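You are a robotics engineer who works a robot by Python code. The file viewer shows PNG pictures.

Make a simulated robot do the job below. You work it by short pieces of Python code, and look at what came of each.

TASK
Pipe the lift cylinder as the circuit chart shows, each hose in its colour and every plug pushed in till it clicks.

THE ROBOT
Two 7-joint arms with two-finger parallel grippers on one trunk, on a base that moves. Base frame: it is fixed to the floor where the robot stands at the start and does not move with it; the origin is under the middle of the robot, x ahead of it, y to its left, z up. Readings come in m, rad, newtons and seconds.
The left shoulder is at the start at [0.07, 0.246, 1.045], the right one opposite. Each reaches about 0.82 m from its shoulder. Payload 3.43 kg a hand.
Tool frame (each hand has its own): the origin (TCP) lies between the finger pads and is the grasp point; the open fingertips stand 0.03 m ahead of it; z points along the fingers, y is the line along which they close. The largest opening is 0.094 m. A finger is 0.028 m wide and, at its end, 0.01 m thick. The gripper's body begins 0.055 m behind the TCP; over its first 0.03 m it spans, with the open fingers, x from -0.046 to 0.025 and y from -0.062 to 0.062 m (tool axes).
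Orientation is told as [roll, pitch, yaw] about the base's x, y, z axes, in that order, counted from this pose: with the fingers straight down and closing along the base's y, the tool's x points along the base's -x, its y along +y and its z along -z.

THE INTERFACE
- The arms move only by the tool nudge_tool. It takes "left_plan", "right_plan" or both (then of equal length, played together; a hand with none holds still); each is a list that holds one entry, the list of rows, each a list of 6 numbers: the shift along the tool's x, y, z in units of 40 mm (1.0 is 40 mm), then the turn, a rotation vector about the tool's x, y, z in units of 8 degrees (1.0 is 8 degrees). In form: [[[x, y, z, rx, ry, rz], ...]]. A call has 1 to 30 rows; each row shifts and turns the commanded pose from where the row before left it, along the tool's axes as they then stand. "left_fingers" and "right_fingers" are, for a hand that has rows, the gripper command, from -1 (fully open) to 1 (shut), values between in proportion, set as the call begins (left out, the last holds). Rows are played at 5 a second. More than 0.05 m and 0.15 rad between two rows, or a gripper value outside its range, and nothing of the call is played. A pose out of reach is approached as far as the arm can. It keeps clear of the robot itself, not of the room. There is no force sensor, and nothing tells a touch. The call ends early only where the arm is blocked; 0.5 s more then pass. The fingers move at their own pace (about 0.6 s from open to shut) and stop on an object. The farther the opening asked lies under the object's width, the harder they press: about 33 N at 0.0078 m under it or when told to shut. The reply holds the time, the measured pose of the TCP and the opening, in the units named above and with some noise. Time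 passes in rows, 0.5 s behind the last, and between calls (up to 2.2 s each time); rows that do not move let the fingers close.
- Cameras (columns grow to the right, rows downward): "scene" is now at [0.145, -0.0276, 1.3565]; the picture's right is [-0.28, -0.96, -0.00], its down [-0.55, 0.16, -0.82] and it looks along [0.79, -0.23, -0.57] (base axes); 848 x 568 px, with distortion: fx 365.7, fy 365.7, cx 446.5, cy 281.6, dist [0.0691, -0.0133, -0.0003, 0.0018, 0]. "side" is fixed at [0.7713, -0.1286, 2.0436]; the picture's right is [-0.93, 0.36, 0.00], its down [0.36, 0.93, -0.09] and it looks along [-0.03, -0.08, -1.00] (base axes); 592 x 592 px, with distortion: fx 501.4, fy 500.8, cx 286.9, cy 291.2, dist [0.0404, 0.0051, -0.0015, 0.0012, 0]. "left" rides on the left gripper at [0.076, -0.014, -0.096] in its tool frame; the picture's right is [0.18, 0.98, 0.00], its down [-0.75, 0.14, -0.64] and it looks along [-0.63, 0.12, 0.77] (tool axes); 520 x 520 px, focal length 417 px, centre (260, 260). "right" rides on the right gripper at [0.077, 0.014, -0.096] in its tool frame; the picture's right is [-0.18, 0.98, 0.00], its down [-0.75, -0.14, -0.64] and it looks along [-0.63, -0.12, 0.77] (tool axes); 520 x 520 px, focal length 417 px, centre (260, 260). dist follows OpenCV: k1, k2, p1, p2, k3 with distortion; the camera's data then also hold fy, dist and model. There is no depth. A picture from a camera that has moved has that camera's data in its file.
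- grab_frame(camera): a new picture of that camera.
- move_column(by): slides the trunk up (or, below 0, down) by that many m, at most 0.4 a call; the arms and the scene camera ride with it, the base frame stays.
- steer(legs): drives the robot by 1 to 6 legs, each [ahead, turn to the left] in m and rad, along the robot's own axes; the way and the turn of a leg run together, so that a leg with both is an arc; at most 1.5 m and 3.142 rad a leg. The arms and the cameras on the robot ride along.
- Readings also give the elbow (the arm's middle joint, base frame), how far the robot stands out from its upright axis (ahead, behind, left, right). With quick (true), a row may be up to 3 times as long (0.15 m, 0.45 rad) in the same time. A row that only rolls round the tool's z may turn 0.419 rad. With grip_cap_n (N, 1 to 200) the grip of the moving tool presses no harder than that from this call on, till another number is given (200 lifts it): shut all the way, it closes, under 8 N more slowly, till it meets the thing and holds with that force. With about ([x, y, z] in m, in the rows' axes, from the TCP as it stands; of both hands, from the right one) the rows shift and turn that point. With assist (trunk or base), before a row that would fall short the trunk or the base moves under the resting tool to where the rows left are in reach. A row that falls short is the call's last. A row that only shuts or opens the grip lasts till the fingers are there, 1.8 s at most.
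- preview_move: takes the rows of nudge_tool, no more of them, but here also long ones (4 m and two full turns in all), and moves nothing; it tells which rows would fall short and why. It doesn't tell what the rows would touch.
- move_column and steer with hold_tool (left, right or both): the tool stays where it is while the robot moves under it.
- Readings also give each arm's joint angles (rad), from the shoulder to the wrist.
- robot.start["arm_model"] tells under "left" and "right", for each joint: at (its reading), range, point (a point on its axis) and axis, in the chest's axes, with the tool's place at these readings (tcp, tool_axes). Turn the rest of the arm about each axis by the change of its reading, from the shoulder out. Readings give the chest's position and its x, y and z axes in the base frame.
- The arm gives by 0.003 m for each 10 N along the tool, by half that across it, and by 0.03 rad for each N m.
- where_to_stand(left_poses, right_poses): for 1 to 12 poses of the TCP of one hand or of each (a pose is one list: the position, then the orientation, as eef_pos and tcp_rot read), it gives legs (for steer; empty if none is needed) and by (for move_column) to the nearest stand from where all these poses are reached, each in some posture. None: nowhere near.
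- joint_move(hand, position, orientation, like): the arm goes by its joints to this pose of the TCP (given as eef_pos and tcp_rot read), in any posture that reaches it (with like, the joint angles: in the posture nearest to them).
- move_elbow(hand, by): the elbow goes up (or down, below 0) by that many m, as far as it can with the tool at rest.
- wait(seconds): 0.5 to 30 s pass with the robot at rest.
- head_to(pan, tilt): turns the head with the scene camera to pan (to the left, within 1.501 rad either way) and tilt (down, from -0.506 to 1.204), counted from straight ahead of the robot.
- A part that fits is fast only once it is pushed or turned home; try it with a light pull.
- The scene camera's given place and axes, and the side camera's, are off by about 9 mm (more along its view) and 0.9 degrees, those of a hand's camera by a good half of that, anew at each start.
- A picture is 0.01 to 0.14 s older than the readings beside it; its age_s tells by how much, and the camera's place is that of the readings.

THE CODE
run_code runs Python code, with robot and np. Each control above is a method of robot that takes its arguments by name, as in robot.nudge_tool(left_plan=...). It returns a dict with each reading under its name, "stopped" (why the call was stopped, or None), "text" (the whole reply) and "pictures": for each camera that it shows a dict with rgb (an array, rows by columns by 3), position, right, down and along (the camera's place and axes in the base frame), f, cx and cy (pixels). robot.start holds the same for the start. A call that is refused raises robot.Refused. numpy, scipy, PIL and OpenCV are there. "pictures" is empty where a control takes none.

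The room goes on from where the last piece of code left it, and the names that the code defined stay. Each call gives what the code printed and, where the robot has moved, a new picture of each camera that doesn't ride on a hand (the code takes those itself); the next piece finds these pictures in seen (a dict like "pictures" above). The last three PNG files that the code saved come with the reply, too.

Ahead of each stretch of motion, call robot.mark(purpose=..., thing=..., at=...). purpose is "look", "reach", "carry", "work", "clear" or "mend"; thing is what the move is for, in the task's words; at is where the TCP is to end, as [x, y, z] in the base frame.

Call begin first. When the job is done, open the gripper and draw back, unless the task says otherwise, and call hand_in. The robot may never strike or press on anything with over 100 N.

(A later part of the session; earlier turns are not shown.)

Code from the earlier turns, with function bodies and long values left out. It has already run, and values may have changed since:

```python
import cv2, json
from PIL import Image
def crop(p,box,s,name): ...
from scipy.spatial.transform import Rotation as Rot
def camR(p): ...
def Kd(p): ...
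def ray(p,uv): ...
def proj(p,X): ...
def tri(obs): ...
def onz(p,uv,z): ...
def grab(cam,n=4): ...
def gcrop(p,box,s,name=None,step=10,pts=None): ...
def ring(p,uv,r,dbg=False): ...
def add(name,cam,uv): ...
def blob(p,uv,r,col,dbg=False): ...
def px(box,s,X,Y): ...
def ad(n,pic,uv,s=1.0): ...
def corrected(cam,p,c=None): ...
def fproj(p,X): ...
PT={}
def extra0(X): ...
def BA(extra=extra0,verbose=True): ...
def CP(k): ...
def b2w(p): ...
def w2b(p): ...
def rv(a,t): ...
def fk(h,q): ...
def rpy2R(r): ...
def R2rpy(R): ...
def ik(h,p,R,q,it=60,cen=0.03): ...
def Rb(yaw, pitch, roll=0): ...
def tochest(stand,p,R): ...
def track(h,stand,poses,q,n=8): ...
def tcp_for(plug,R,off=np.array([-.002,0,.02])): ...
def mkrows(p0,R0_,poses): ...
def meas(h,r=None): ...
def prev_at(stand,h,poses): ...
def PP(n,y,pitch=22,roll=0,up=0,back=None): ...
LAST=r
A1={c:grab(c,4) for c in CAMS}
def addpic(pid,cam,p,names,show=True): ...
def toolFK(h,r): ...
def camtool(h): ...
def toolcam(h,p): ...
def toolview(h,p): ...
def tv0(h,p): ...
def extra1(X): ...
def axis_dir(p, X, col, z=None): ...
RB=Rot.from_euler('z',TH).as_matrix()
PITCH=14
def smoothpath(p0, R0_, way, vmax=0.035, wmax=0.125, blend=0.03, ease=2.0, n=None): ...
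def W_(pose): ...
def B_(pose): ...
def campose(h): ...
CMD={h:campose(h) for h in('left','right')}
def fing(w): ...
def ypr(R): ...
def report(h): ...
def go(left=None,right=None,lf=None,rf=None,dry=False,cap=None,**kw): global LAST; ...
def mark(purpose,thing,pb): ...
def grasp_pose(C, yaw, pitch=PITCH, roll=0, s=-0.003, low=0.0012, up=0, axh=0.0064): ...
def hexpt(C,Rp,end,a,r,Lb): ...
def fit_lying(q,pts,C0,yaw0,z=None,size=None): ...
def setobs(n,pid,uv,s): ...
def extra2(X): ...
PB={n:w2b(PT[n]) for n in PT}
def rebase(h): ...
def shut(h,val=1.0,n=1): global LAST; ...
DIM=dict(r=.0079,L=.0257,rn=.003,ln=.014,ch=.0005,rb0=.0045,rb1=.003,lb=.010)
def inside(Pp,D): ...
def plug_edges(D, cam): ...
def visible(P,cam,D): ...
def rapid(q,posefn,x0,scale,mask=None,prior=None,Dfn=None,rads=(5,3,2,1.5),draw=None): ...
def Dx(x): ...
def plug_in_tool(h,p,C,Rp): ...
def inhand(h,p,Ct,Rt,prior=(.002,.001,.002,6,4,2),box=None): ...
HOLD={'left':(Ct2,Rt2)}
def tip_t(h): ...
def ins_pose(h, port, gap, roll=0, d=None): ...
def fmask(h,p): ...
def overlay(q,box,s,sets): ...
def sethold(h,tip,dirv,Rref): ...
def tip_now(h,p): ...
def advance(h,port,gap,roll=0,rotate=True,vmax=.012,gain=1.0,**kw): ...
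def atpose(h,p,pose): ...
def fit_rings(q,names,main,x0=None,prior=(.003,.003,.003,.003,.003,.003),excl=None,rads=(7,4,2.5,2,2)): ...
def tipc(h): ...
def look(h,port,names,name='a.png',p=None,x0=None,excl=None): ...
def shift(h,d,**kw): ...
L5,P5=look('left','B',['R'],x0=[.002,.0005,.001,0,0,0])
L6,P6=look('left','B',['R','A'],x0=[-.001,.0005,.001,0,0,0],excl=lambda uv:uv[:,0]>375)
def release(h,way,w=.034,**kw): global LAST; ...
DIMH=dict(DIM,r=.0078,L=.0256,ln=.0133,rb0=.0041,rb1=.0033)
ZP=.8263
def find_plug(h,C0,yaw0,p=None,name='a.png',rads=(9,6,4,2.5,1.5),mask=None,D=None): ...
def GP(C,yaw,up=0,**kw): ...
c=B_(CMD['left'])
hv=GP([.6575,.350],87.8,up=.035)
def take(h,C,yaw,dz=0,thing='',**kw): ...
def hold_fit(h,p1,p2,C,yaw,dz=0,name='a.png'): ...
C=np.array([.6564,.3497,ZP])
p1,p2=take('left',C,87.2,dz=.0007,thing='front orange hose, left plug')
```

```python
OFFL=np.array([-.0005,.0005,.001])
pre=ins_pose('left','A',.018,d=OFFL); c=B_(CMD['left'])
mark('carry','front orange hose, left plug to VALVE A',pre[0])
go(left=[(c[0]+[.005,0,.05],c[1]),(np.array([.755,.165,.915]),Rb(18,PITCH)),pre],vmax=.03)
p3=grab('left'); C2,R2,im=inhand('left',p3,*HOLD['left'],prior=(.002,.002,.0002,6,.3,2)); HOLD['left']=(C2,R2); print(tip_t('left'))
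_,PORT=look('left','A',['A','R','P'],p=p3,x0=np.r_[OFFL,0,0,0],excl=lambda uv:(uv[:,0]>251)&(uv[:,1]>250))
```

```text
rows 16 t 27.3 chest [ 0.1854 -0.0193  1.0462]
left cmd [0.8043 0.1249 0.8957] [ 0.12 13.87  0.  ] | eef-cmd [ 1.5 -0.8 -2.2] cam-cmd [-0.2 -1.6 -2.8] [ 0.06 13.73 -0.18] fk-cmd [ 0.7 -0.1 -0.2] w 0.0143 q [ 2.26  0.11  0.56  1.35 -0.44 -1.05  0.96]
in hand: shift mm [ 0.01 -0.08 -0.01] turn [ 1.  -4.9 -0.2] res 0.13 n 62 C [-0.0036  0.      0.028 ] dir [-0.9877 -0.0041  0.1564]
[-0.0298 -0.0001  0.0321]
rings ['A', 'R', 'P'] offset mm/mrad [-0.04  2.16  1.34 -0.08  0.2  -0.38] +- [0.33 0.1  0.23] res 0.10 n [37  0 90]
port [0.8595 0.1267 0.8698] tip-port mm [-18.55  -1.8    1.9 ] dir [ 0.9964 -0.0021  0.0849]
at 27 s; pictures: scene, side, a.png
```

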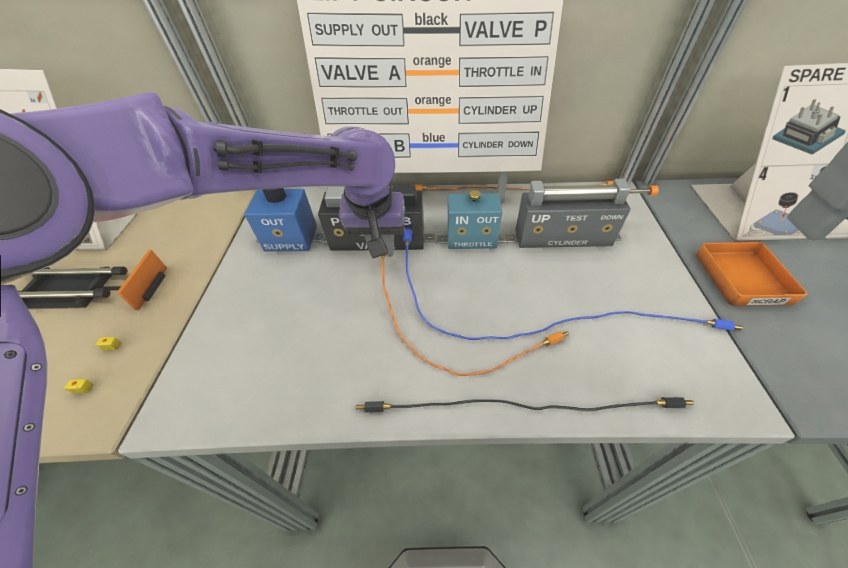

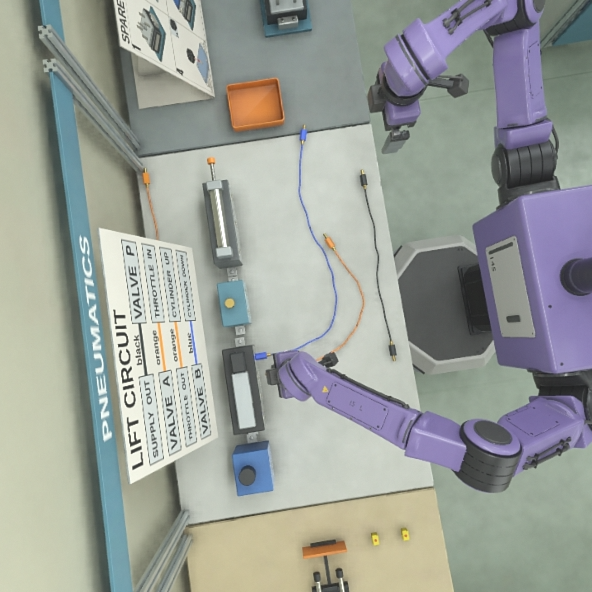

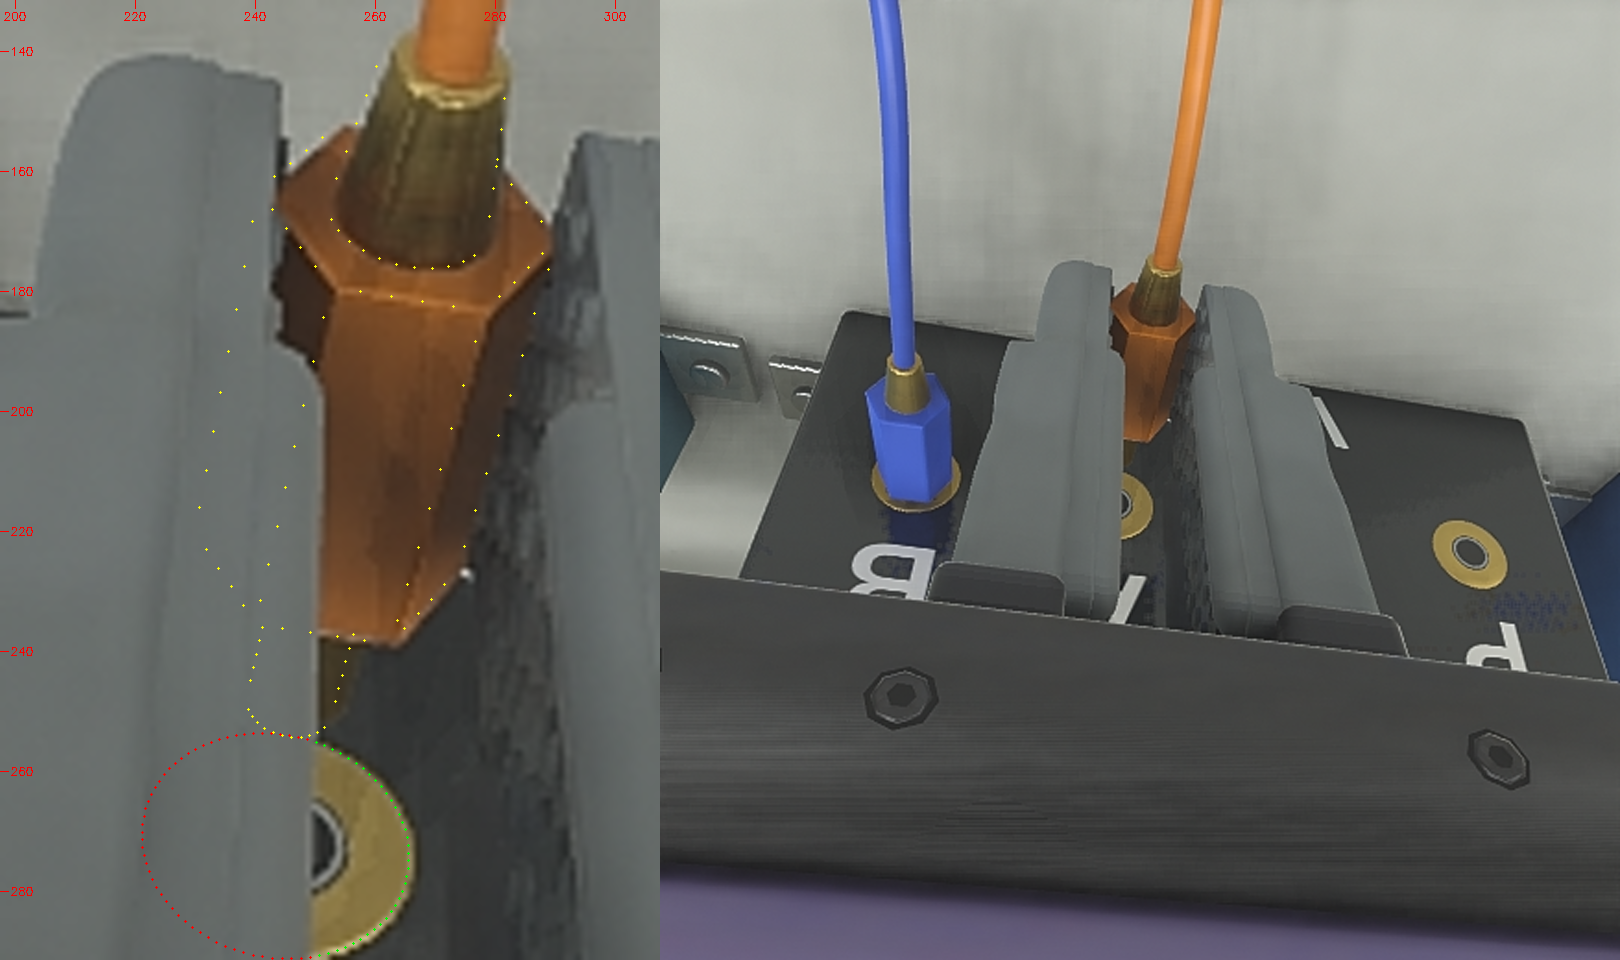

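```python
_ov=overlay
def overlay(q,box,s,sets): return _ov(q,[int(b) for b in box],s,sets)
C2,R2=HOLD['left']; R2=R2@Rot.from_rotvec([0,np.radians(1.1),0]).as_matrix()
C2,R2,im=inhand('left',p3,C2,R2,prior=(.002,.002,.0002,6,.02,2)); HOLD['left']=(C2,R2); print(tip_t('left'))
def advance(h,P,gap,roll=0,vmax=.012,**kw): return go(**{h:[ins_pose(h,P,gap,roll)]},vmax=vmax,**kw)
mark('work','front orange hose, left plug into VALVE A',ins_pose('left',PORT,-.013)[0])
advance('left',PORT,.003)
p4=grab('left'); inhand('left',p4,*HOLD['left'],prior=(.002,.002,.0002,6,.02,2))
_,PORT2=look('left','A',['A','R','P','B'],p=p4,x0=np.r_[PORT-PB['A'],0,0,0],excl=lambda uv:((uv[:,0]>251)|(uv[:,0]<170))&(uv[:,1]>245))
```

```text
in hand: shift mm [-0.2   0.05 -0.03] turn [ 0.5 -0.   0.3] res 0.13 n 66 C [-0.0034  0.0001  0.028 ] dir [-0.9845  0.0003  0.1753]
[-0.0295  0.0001  0.0326]
rows 3 t 28.2 chest [ 0.1854 -0.0194  1.0462]
left cmd [0.8217 0.1267 0.8967] [-0.02 10.1  -0.  ] | eef-cmd [ 0.7 -0.1 -0.6] cam-cmd [-0.  -0.7 -2. ] [ 0.21  9.94 -0.16] fk-cmd [ 0.3  0.8 -0. ] w 0.0143 q [ 2.18  0.1   0.59  1.18 -0.35 -1.2   0.92]
in hand: shift mm [ 0.13  0.13 -0.18] turn [ 0.4 -0.   0.4] res 0.16 n 59 C [-0.0035  0.0002  0.0282] dir [-0.9845  0.008   0.1753]
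rings ['A', 'R', 'P', 'B'] offset mm/mrad [ 0.25  1.39  1.11  0.27 -0.27 -4.7 ] +- [0.22 0.06 0.16] res 0.11 n [27 14 90 11]
port [0.8598 0.126  0.8696] tip-port mm [-3.29  0.78  0.23] dir [1.     0.     0.0001]
at 28 s; pictures: scene, side, a.png
```

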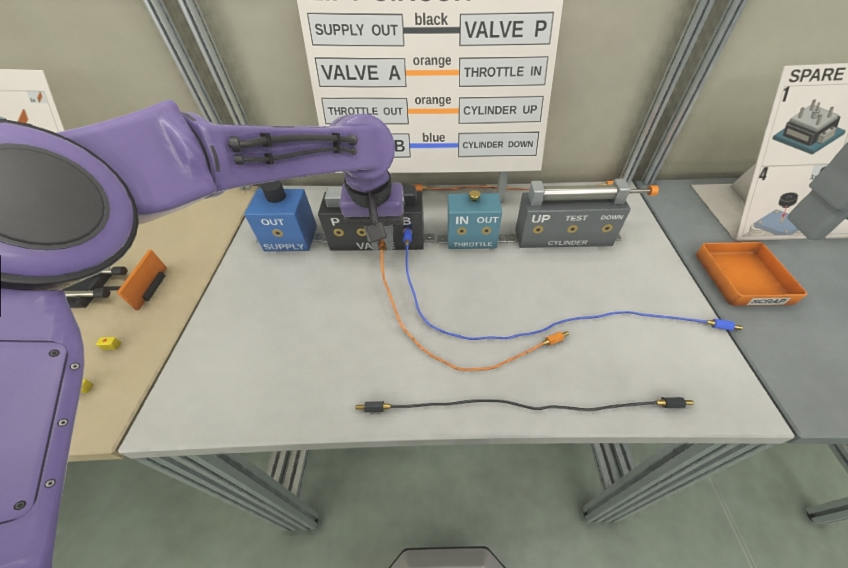

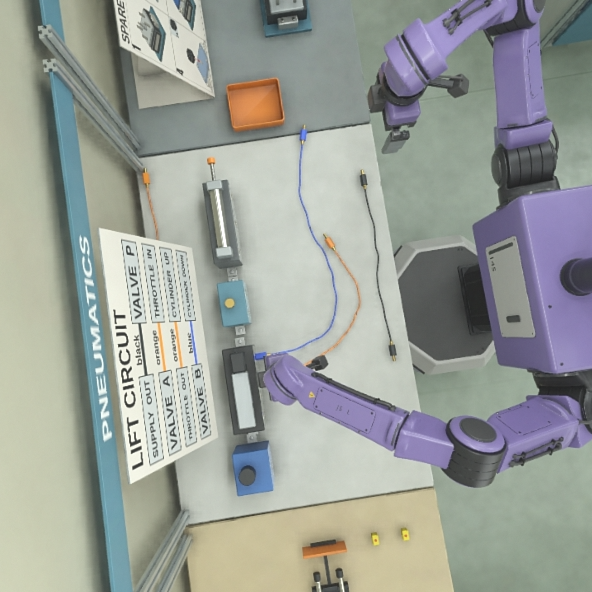

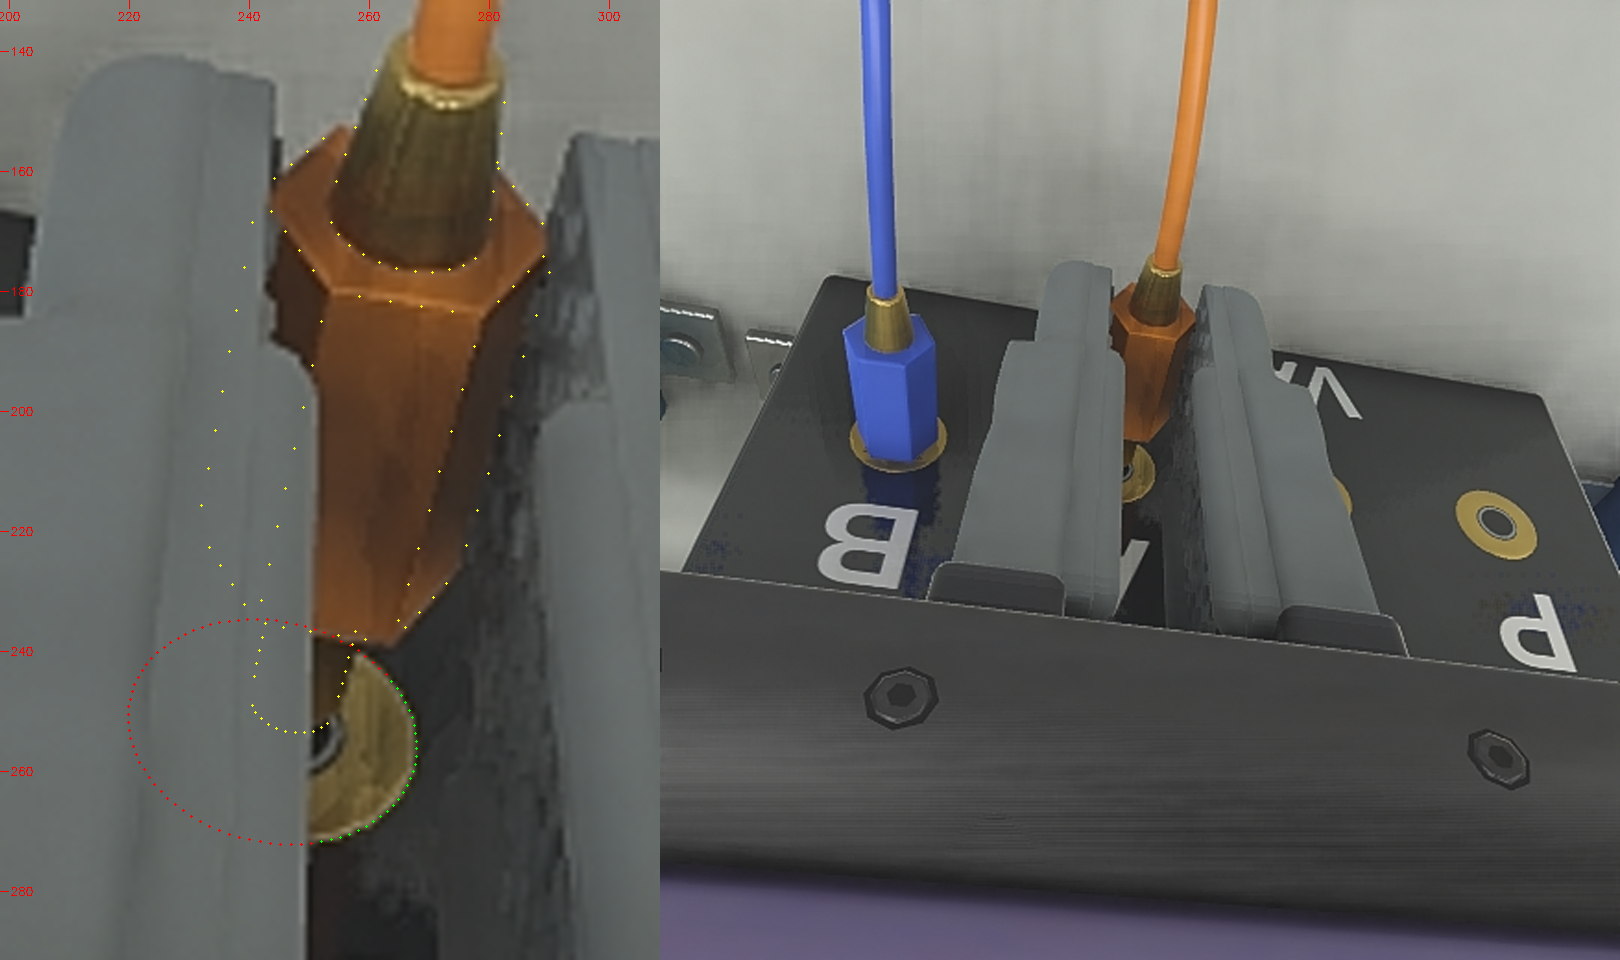

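```python
def seat(h,lat,dist):
    c=B_(CMD[h]); a=c[0]+[.0005,lat[0],lat[1]]
    global LAST
    ss=[.0005,.0025,.006,.010,.014,dist-.002,dist]
    path=[W_((c[0]+[s,lat[0],lat[1]],c[1])) for s in ss]
    LAST=robot.nudge_tool(**{h+'_plan':[mkrows(*CMD[h],path)]}); CMD[h]=path[-1]; print(LAST['stopped'],LAST['time'],LAST['chest position']); report(h)
seat('left',(-.0009,-.0001),.0198)
p5,_=look('left','A',['R','P'],x0=np.r_[PORT2-PB['A']+[.004,0,0],0,0,0],excl=lambda uv:uv[:,0]>375)
```

```text
None 30.0 [0.1838, -0.0201, 1.0447]
left cmd [0.8415 0.1258 0.8966] [-0.02 10.1  -0.  ] | eef-cmd [-3.4  0.8  1.3] cam-cmd [-3.8  0.5 -0.1] [-0.16  9.34 -0.07] fk-cmd [-3.5 -0.2  0.1] w 0.0143 q [ 2.11  0.07  0.6   1.04 -0.3  -1.28  0.89]
rings ['R', 'P'] offset mm/mrad [ 4.92  1.54 -0.5  -0.87 -6.91  0.62] +- [0.43 0.24 0.4 ] res 0.12 n [36 90]
port [0.8645 0.1261 0.8679] tip-port mm [11.85 -0.28  1.74] dir [1.     0.     0.0001]
at 30 s; pictures: scene, side, a.png
```

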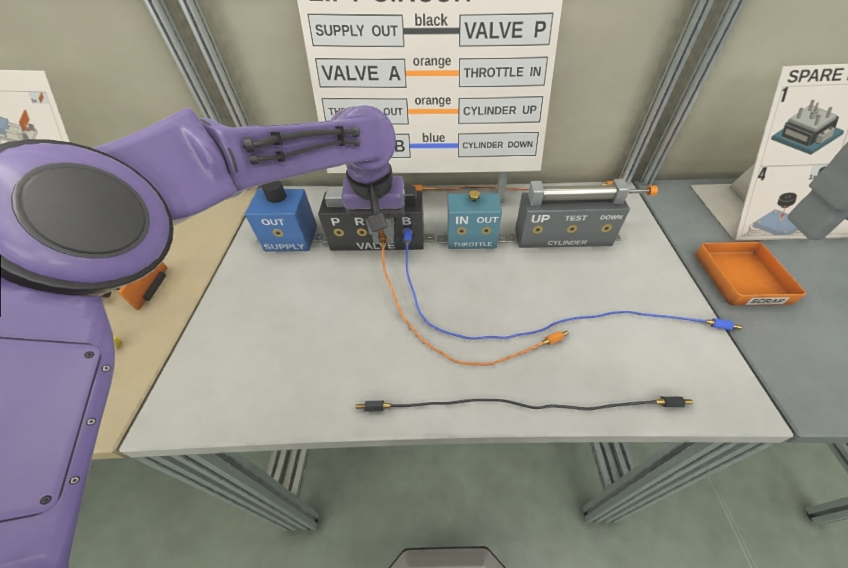

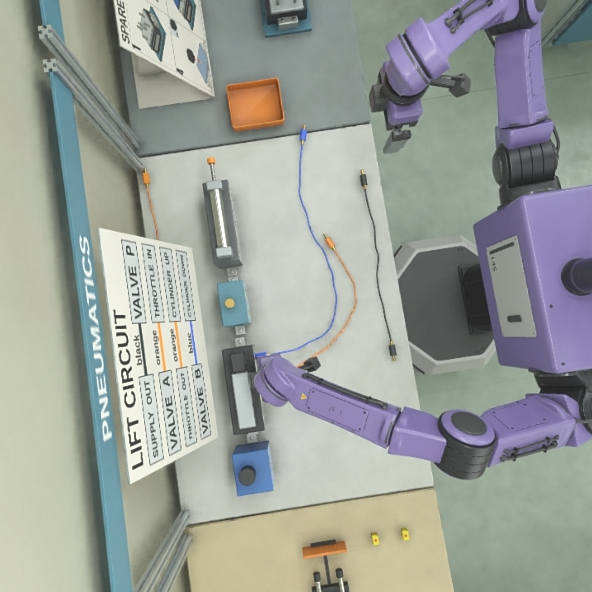

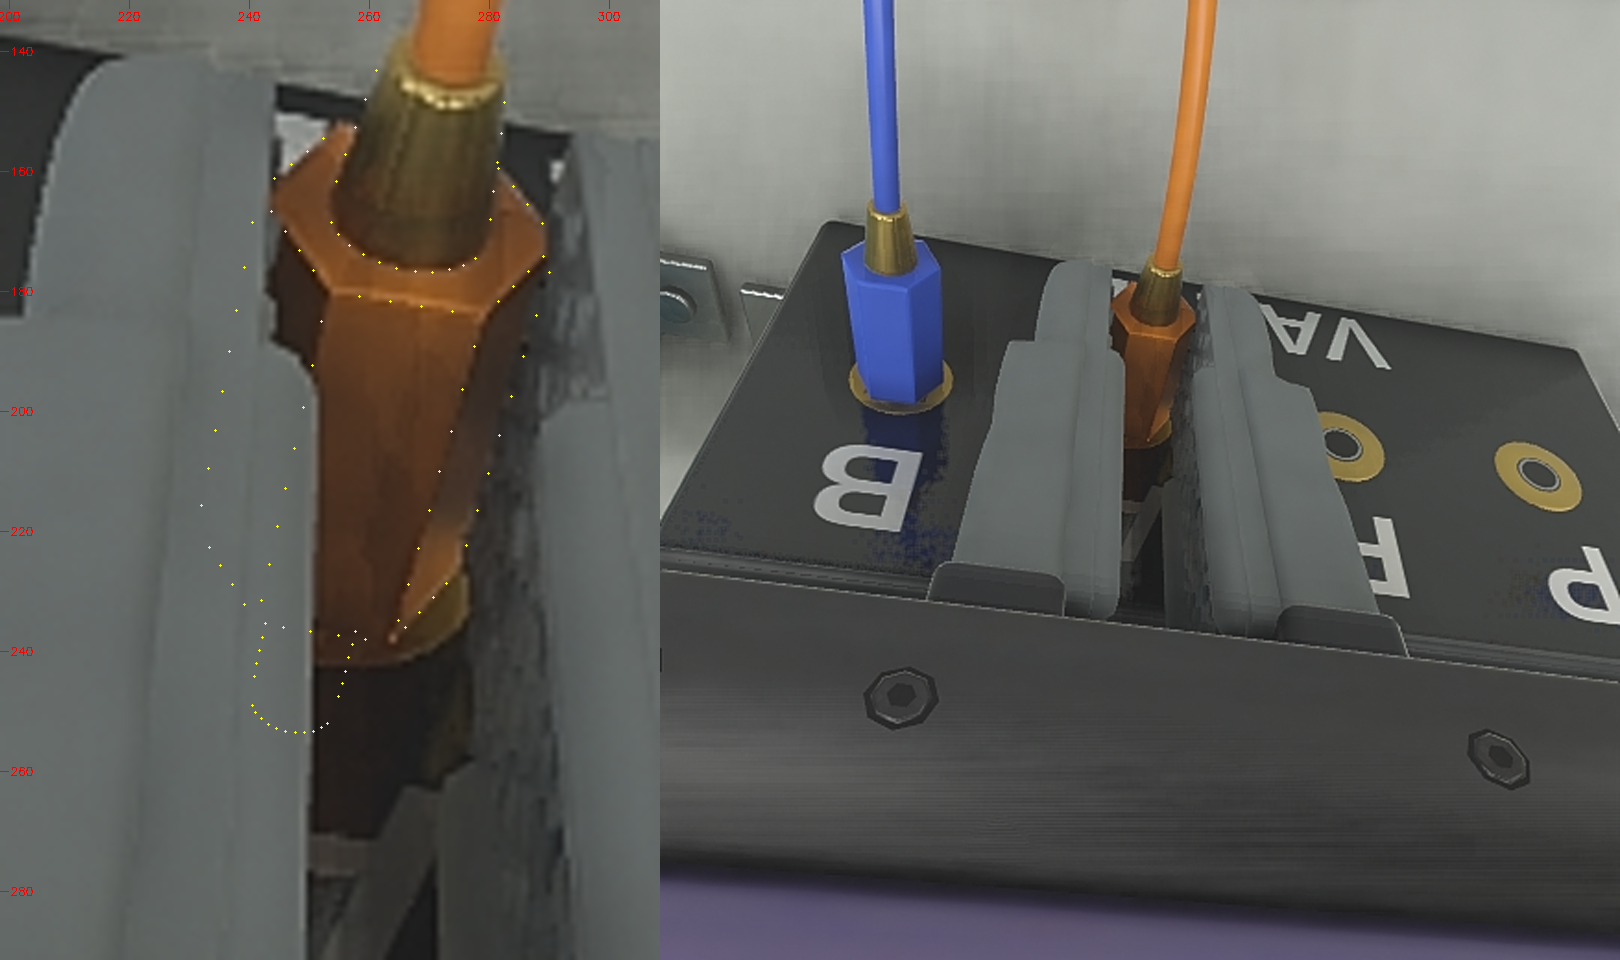

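```python
def pull(h,pa,d=-.0063,name='a.png'):
    shift(h,[d,0,0],vmax=.004); pb=grab(h)
    a=cv2.cvtColor(pa['rgb'],cv2.COLOR_RGB2GRAY);b=cv2.cvtColor(pb['rgb'],cv2.COLOR_RGB2GRAY)
    Image.fromarray(np.hstack([gcrop(pa,(90,120,460,340),2.5,step=40),gcrop(pb,(90,120,460,340),2.5,step=40)])).save(name)
    Image.fromarray(np.hstack([gcrop(pa,(225,140,305,290),6,step=20),gcrop(pb,(225,140,305,290),6,step=20)])).save('b.png'); return pb
p6=pull('left',p5)
sc=corrected('scene',grab('scene')); sdn=corrected('side',grab('side'))
ims=[axis_dir(q,b2w([u,v,ZP]),0) for u,v in[(.638,-.165),(.662,-.44)] for q in(sc,sdn)]
print(w2b(onz(sc,blob(sc,(556,339),14,'orange'),ZP)),w2b(onz(sdn,blob(sdn,(329,242),14,'orange'),ZP)),w2b(onz(sc,blob(sc,(724,324),14,'blue'),ZP)),w2b(onz(sdn,blob(sdn,(303,134),14,'blue'),ZP)))
Image.fromarray(np.hstack(ims)).save('c.png')
```

```text
rows 4 t 31.1 chest [ 0.1875 -0.0196  1.0448]
left cmd [0.8352 0.1258 0.8966] [-0.02 10.1  -0.  ] | eef-cmd [2.5 0.7 0.8] cam-cmd [-0.1  0.5 -1.2] [-0.07 10.16 -0.19] fk-cmd [3.3 1.6 0.8] w 0.0143 q [ 2.13  0.08  0.59  1.09 -0.32 -1.24  0.9 ]
[ 0.6399 -0.1671  0.8263] [ 0.6395 -0.1653  0.8263] [ 0.6616 -0.4449  0.8263] [ 0.6608 -0.4446  0.8263]
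at 31 s; pictures: scene, side, a.png, b.png, c.png
```

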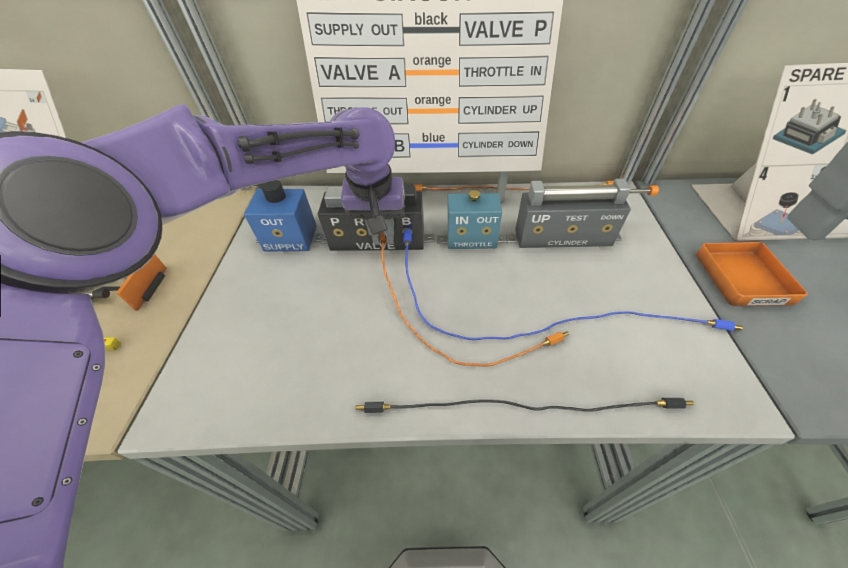

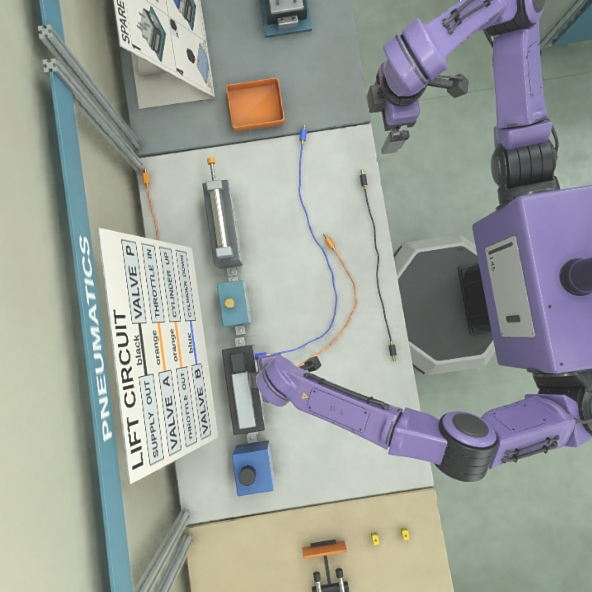

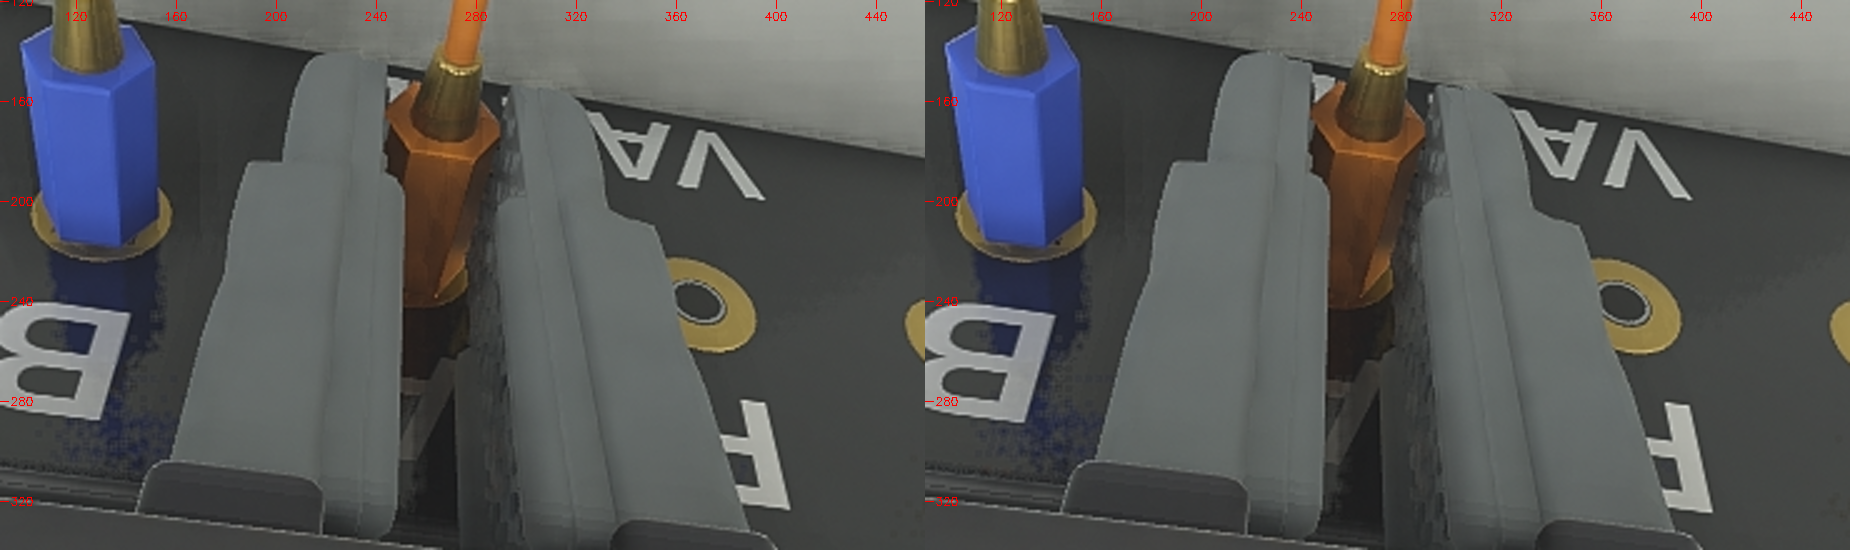

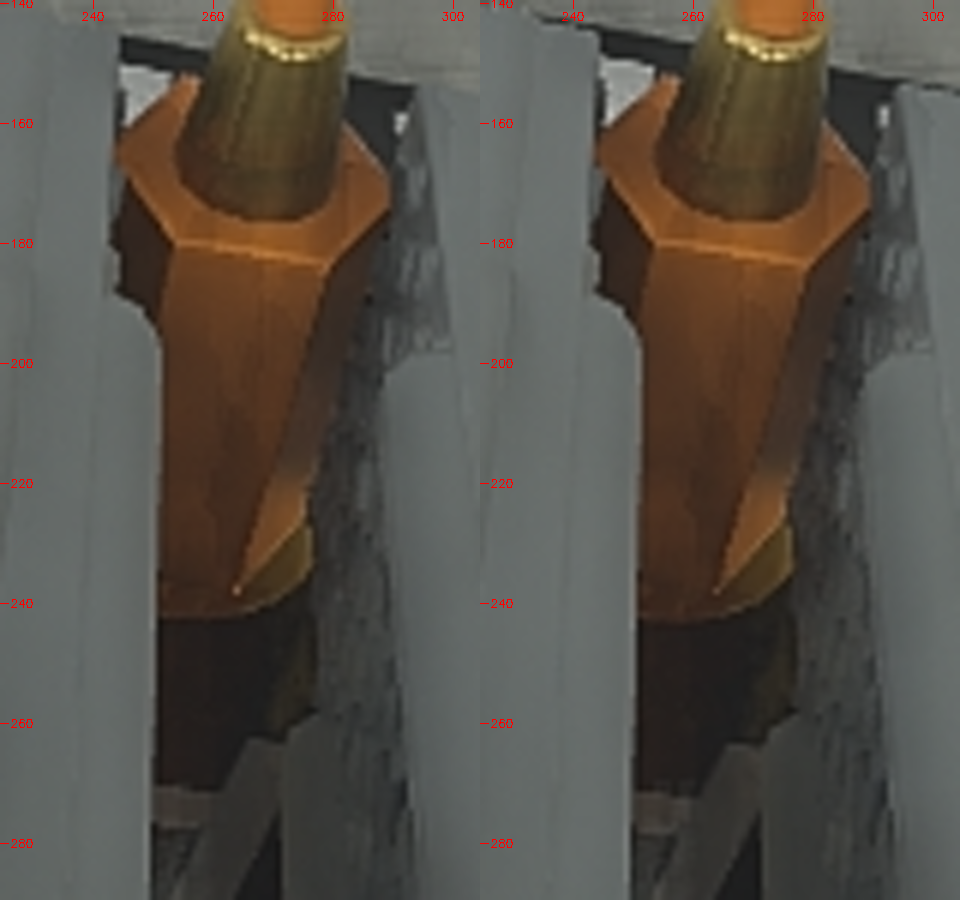

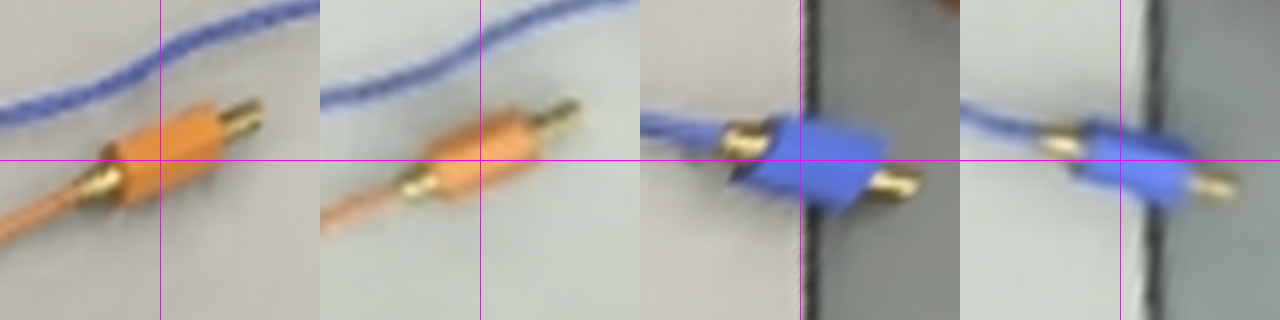

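```python
c=B_(CMD['left']); mark('clear','front orange hose, left plug',c[0]+[-.012,0,.045])
release('left',[(c[0]+[-.012,0,.045],c[1])],w=.032,ease=1.5)
CMD['right']=(np.mean([campose('right')[0],meas('right')[0],toolFK('right',LAST)[0]],0),Rot.from_matrix([campose('right')[1],meas('right')[1],toolFK('right',LAST)[1]]).mean().as_matrix())
hv=GP([.6398,-.1662],-66,up=.035)
mark('reach','front orange hose, right plug',GP([.6398,-.1662],-66)[0])
go(left=[(np.array([.74,.17,.975]),Rb(20,PITCH)),(np.array([.61,.19,.975]),Rb(65,PITCH))],right=[(hv[0]+[-.01,-.015,.07],hv[1]),hv],rf=fing(.025))
C,yaw,p=find_plug('right',[.6398,-.1662],-66); R1p=p
```

```text
rows 4 t 32.6
left cmd [0.8232 0.1258 0.9416] [-0.02 10.1  -0.  ] | eef-cmd [0.2 1.7 0.1] cam-cmd [-0.2  2.1 -0.8] [ 0.08  9.95 -0.21] fk-cmd [0.7 2.3 0.2] w 0.0315 q [ 2.24  0.1   0.6   1.14 -0.27 -1.32  0.92]
rows 14 t 35.9 chest [ 0.1857 -0.0204  1.0437]
left cmd [0.61  0.19  0.975] [65. 14.  0.] | eef-cmd [ 2.3  1.5 -1. ] cam-cmd [ 1.6  1.2 -1.2] [64.92 13.73 -0.24] fk-cmd [ 2.5  1.  -1.5] w 0.0315 q [ 2.96  0.12  0.41  2.06 -0.18 -1.18  2.13]
right cmd [ 0.6356 -0.1568  0.8876] [-66.  14.   0.] | eef-cmd [-1.5  0.3  0.9] cam-cmd [-0.4 -1.4  2. ] [-65.67  13.82   0.05] fk-cmd [-0.1 -0.8 -0.3] w 0.0252 q [ 2.24  0.68  0.94  2.04 -0.87 -1.64  2.82]
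plug [  0.6399  -0.1635 -66.3497   0.8263] res 0.37 n 98
at 36 s; pictures: scene, side, a.png
```

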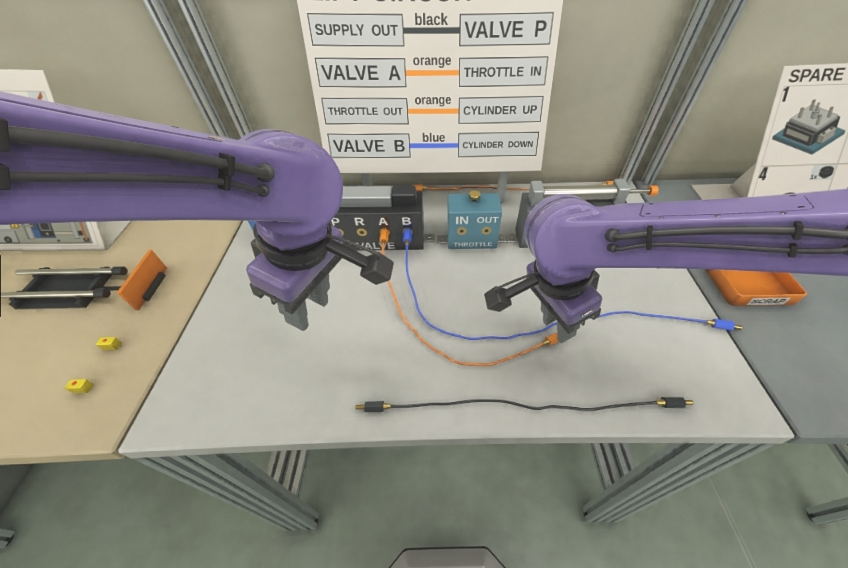

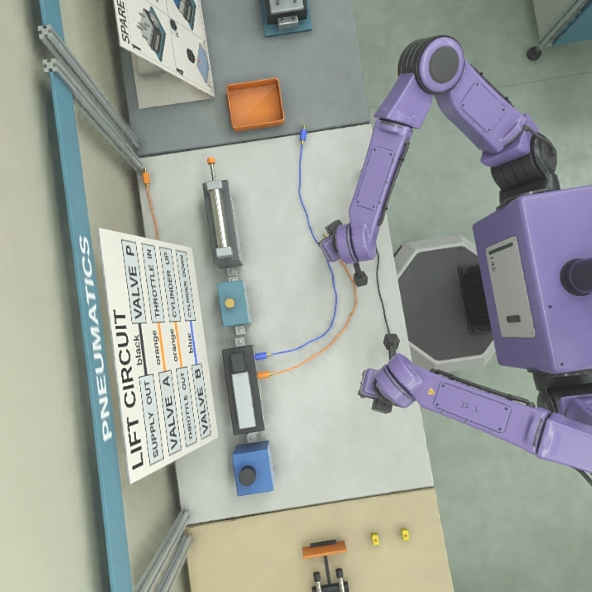

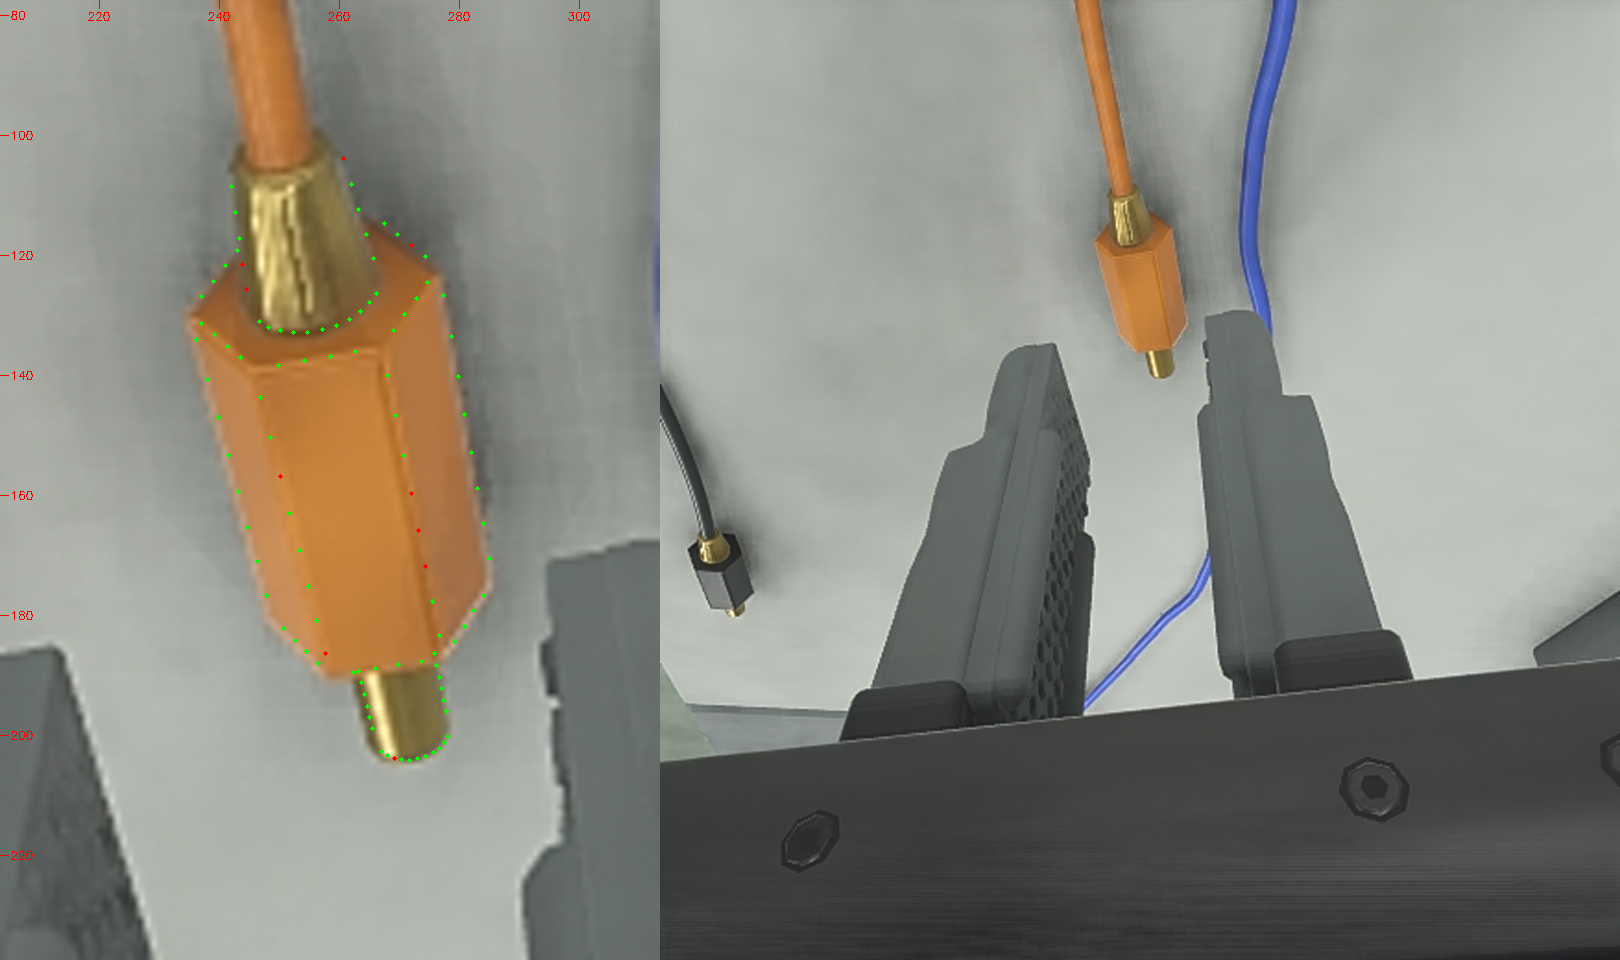

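```python
dw2=(.0938-.0252)/2; q=CP('rightT')
Image.fromarray(np.hstack([gcrop(R1p,(185,165,245,275),8),gcrop(R1p,(270,150,330,260),8),gcrop(A1['right'],(95,180,155,290),8),gcrop(A1['right'],(380,135,440,245),8)])).save('a.png')
for sx,sy in[(1,-1),(-1,-1),(1,1)]: print(proj(q,PT['f%d%d'%(sx,sy)]-[0,sy*dw2,0]),proj(q,PT['f%d%d'%(sx,sy)]))
q=atpose('right',R1p,CMD['right']); Rz=Rot.from_euler('z',yaw,degrees=True).as_matrix()
for uv in[(322,100),(318.5,120),(320,145),(326,166)]: print(Rz.T@(w2b(onz(q,uv,ZP-.0045))-C))
```

```text
[215.4856 184.9266] [117.6078 201.4758]
[233.9574 248.4917] [145.9487 261.5677]
[294.1143 171.7076] [403.5209 153.2116]
[-0.0154  0.0251 -0.0045]
[-0.0073  0.0233 -0.0045]
[ 0.0045  0.0231 -0.0045]
[ 0.0159  0.0249 -0.0045]
at 36 s; pictures: a.png
```

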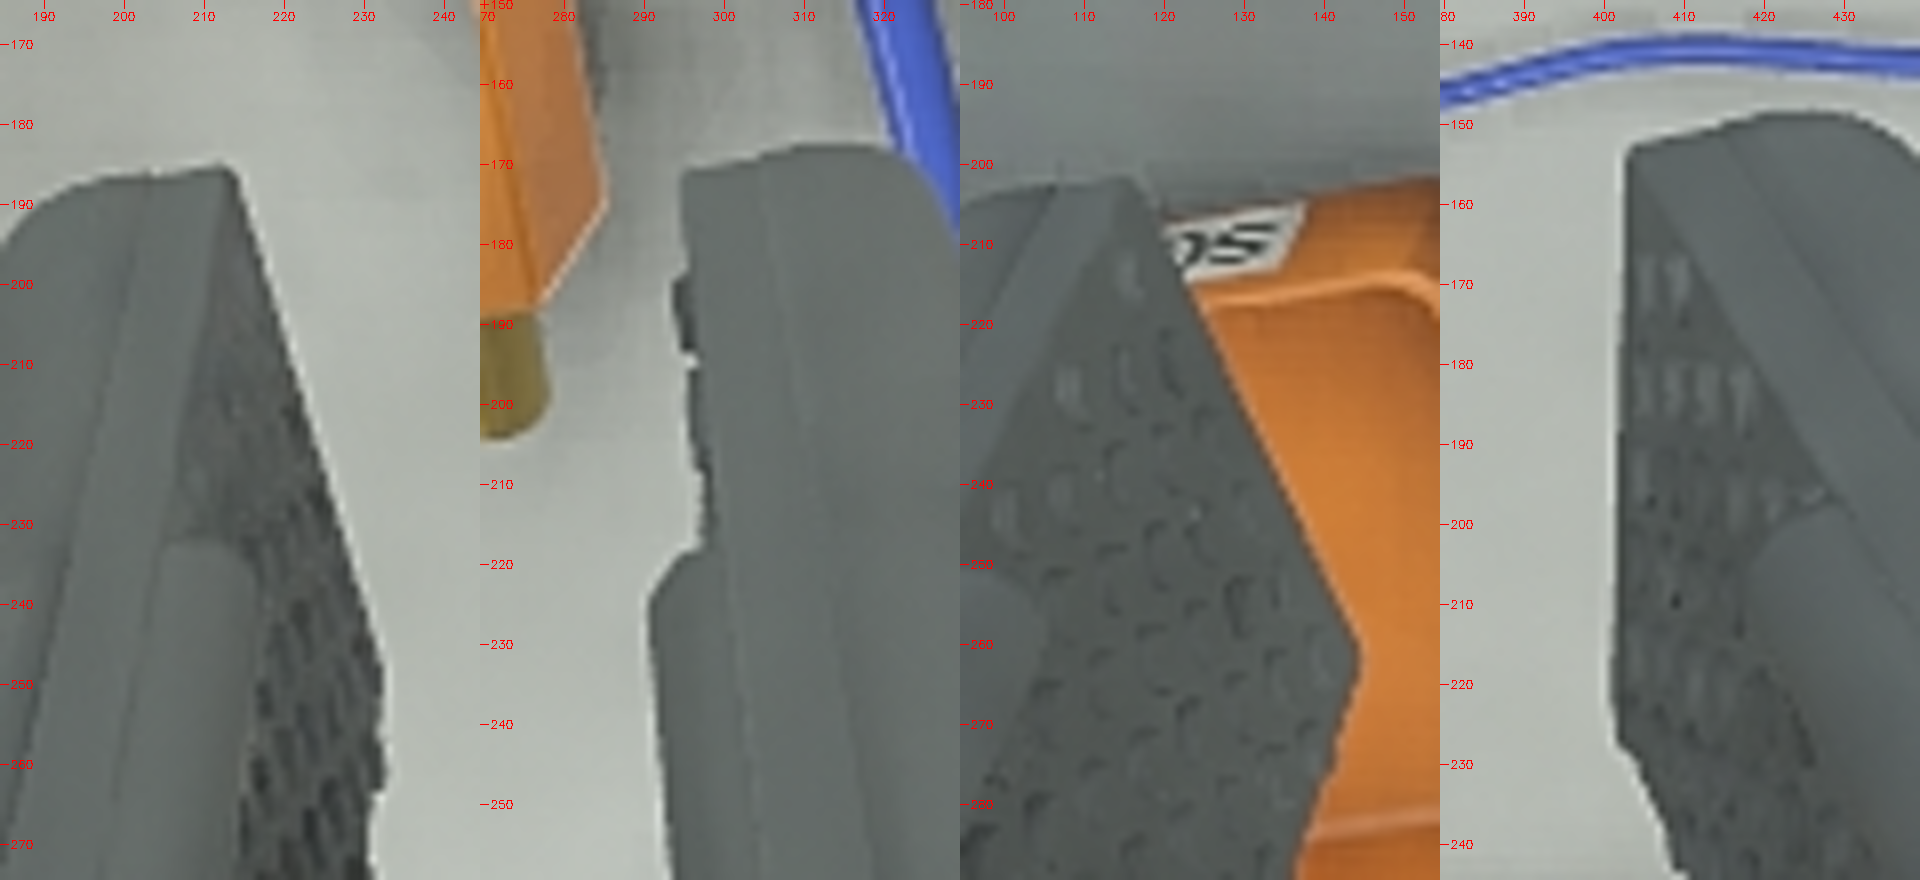

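```python
RPOLY=np.array([(228,60),(228,200),(237,220),(245,250),(250,290),(250,350),(272,350),(272,280),(270,225),(277,195),(276,60)],np.float32)
Cg=C+Rz@np.array([.0005,-.001,0])
p1,p2=take('right',Cg,yaw,thing='front orange hose, right plug')
hold_fit('right',p1,p2,C,yaw)
```

```text
rows 4 t 37.2 chest [ 0.186  -0.0202  1.0437]
right cmd [ 0.6351 -0.155   0.8526] [-66.35  14.     0.  ] | eef-cmd [ 0.4 -0.3  1.4] cam-cmd [-0.7 -0.2  2.8] [-66.19  13.82   0.07] fk-cmd [-0.5  0.  -0.2] w 0.0252 q [ 2.17  0.66  0.92  2.04 -0.97 -1.57  2.84]
t 37.7 None
right cmd [ 0.6351 -0.155   0.8526] [-66.35  14.     0.  ] | eef-cmd [ 0.5 -0.4  1.2] cam-cmd [-0.7 -0.1  2.6] [-66.19  13.81   0.07] fk-cmd [-0.1 -0.1 -0.2] w 0.0145 q [ 2.17  0.66  0.92  2.04 -0.97 -1.57  2.84]
open [  0.6394  -0.163  -66.5556   0.8261] 0.1990738285668518 97
tool [-0.0024  0.0007  0.0279] [-0.9703 -0.0036  0.2419]
in hand: shift mm [ 0.26 -0.97 -0.04] turn [-0.1 -0.1 -0.3] res 0.18 n 58 C [-0.0026 -0.0003  0.028 ] dir [-0.9708 -0.0086  0.2397]
tip [-0.0284 -0.0005  0.0344]
at 38 s; pictures: scene, side, a.png
```

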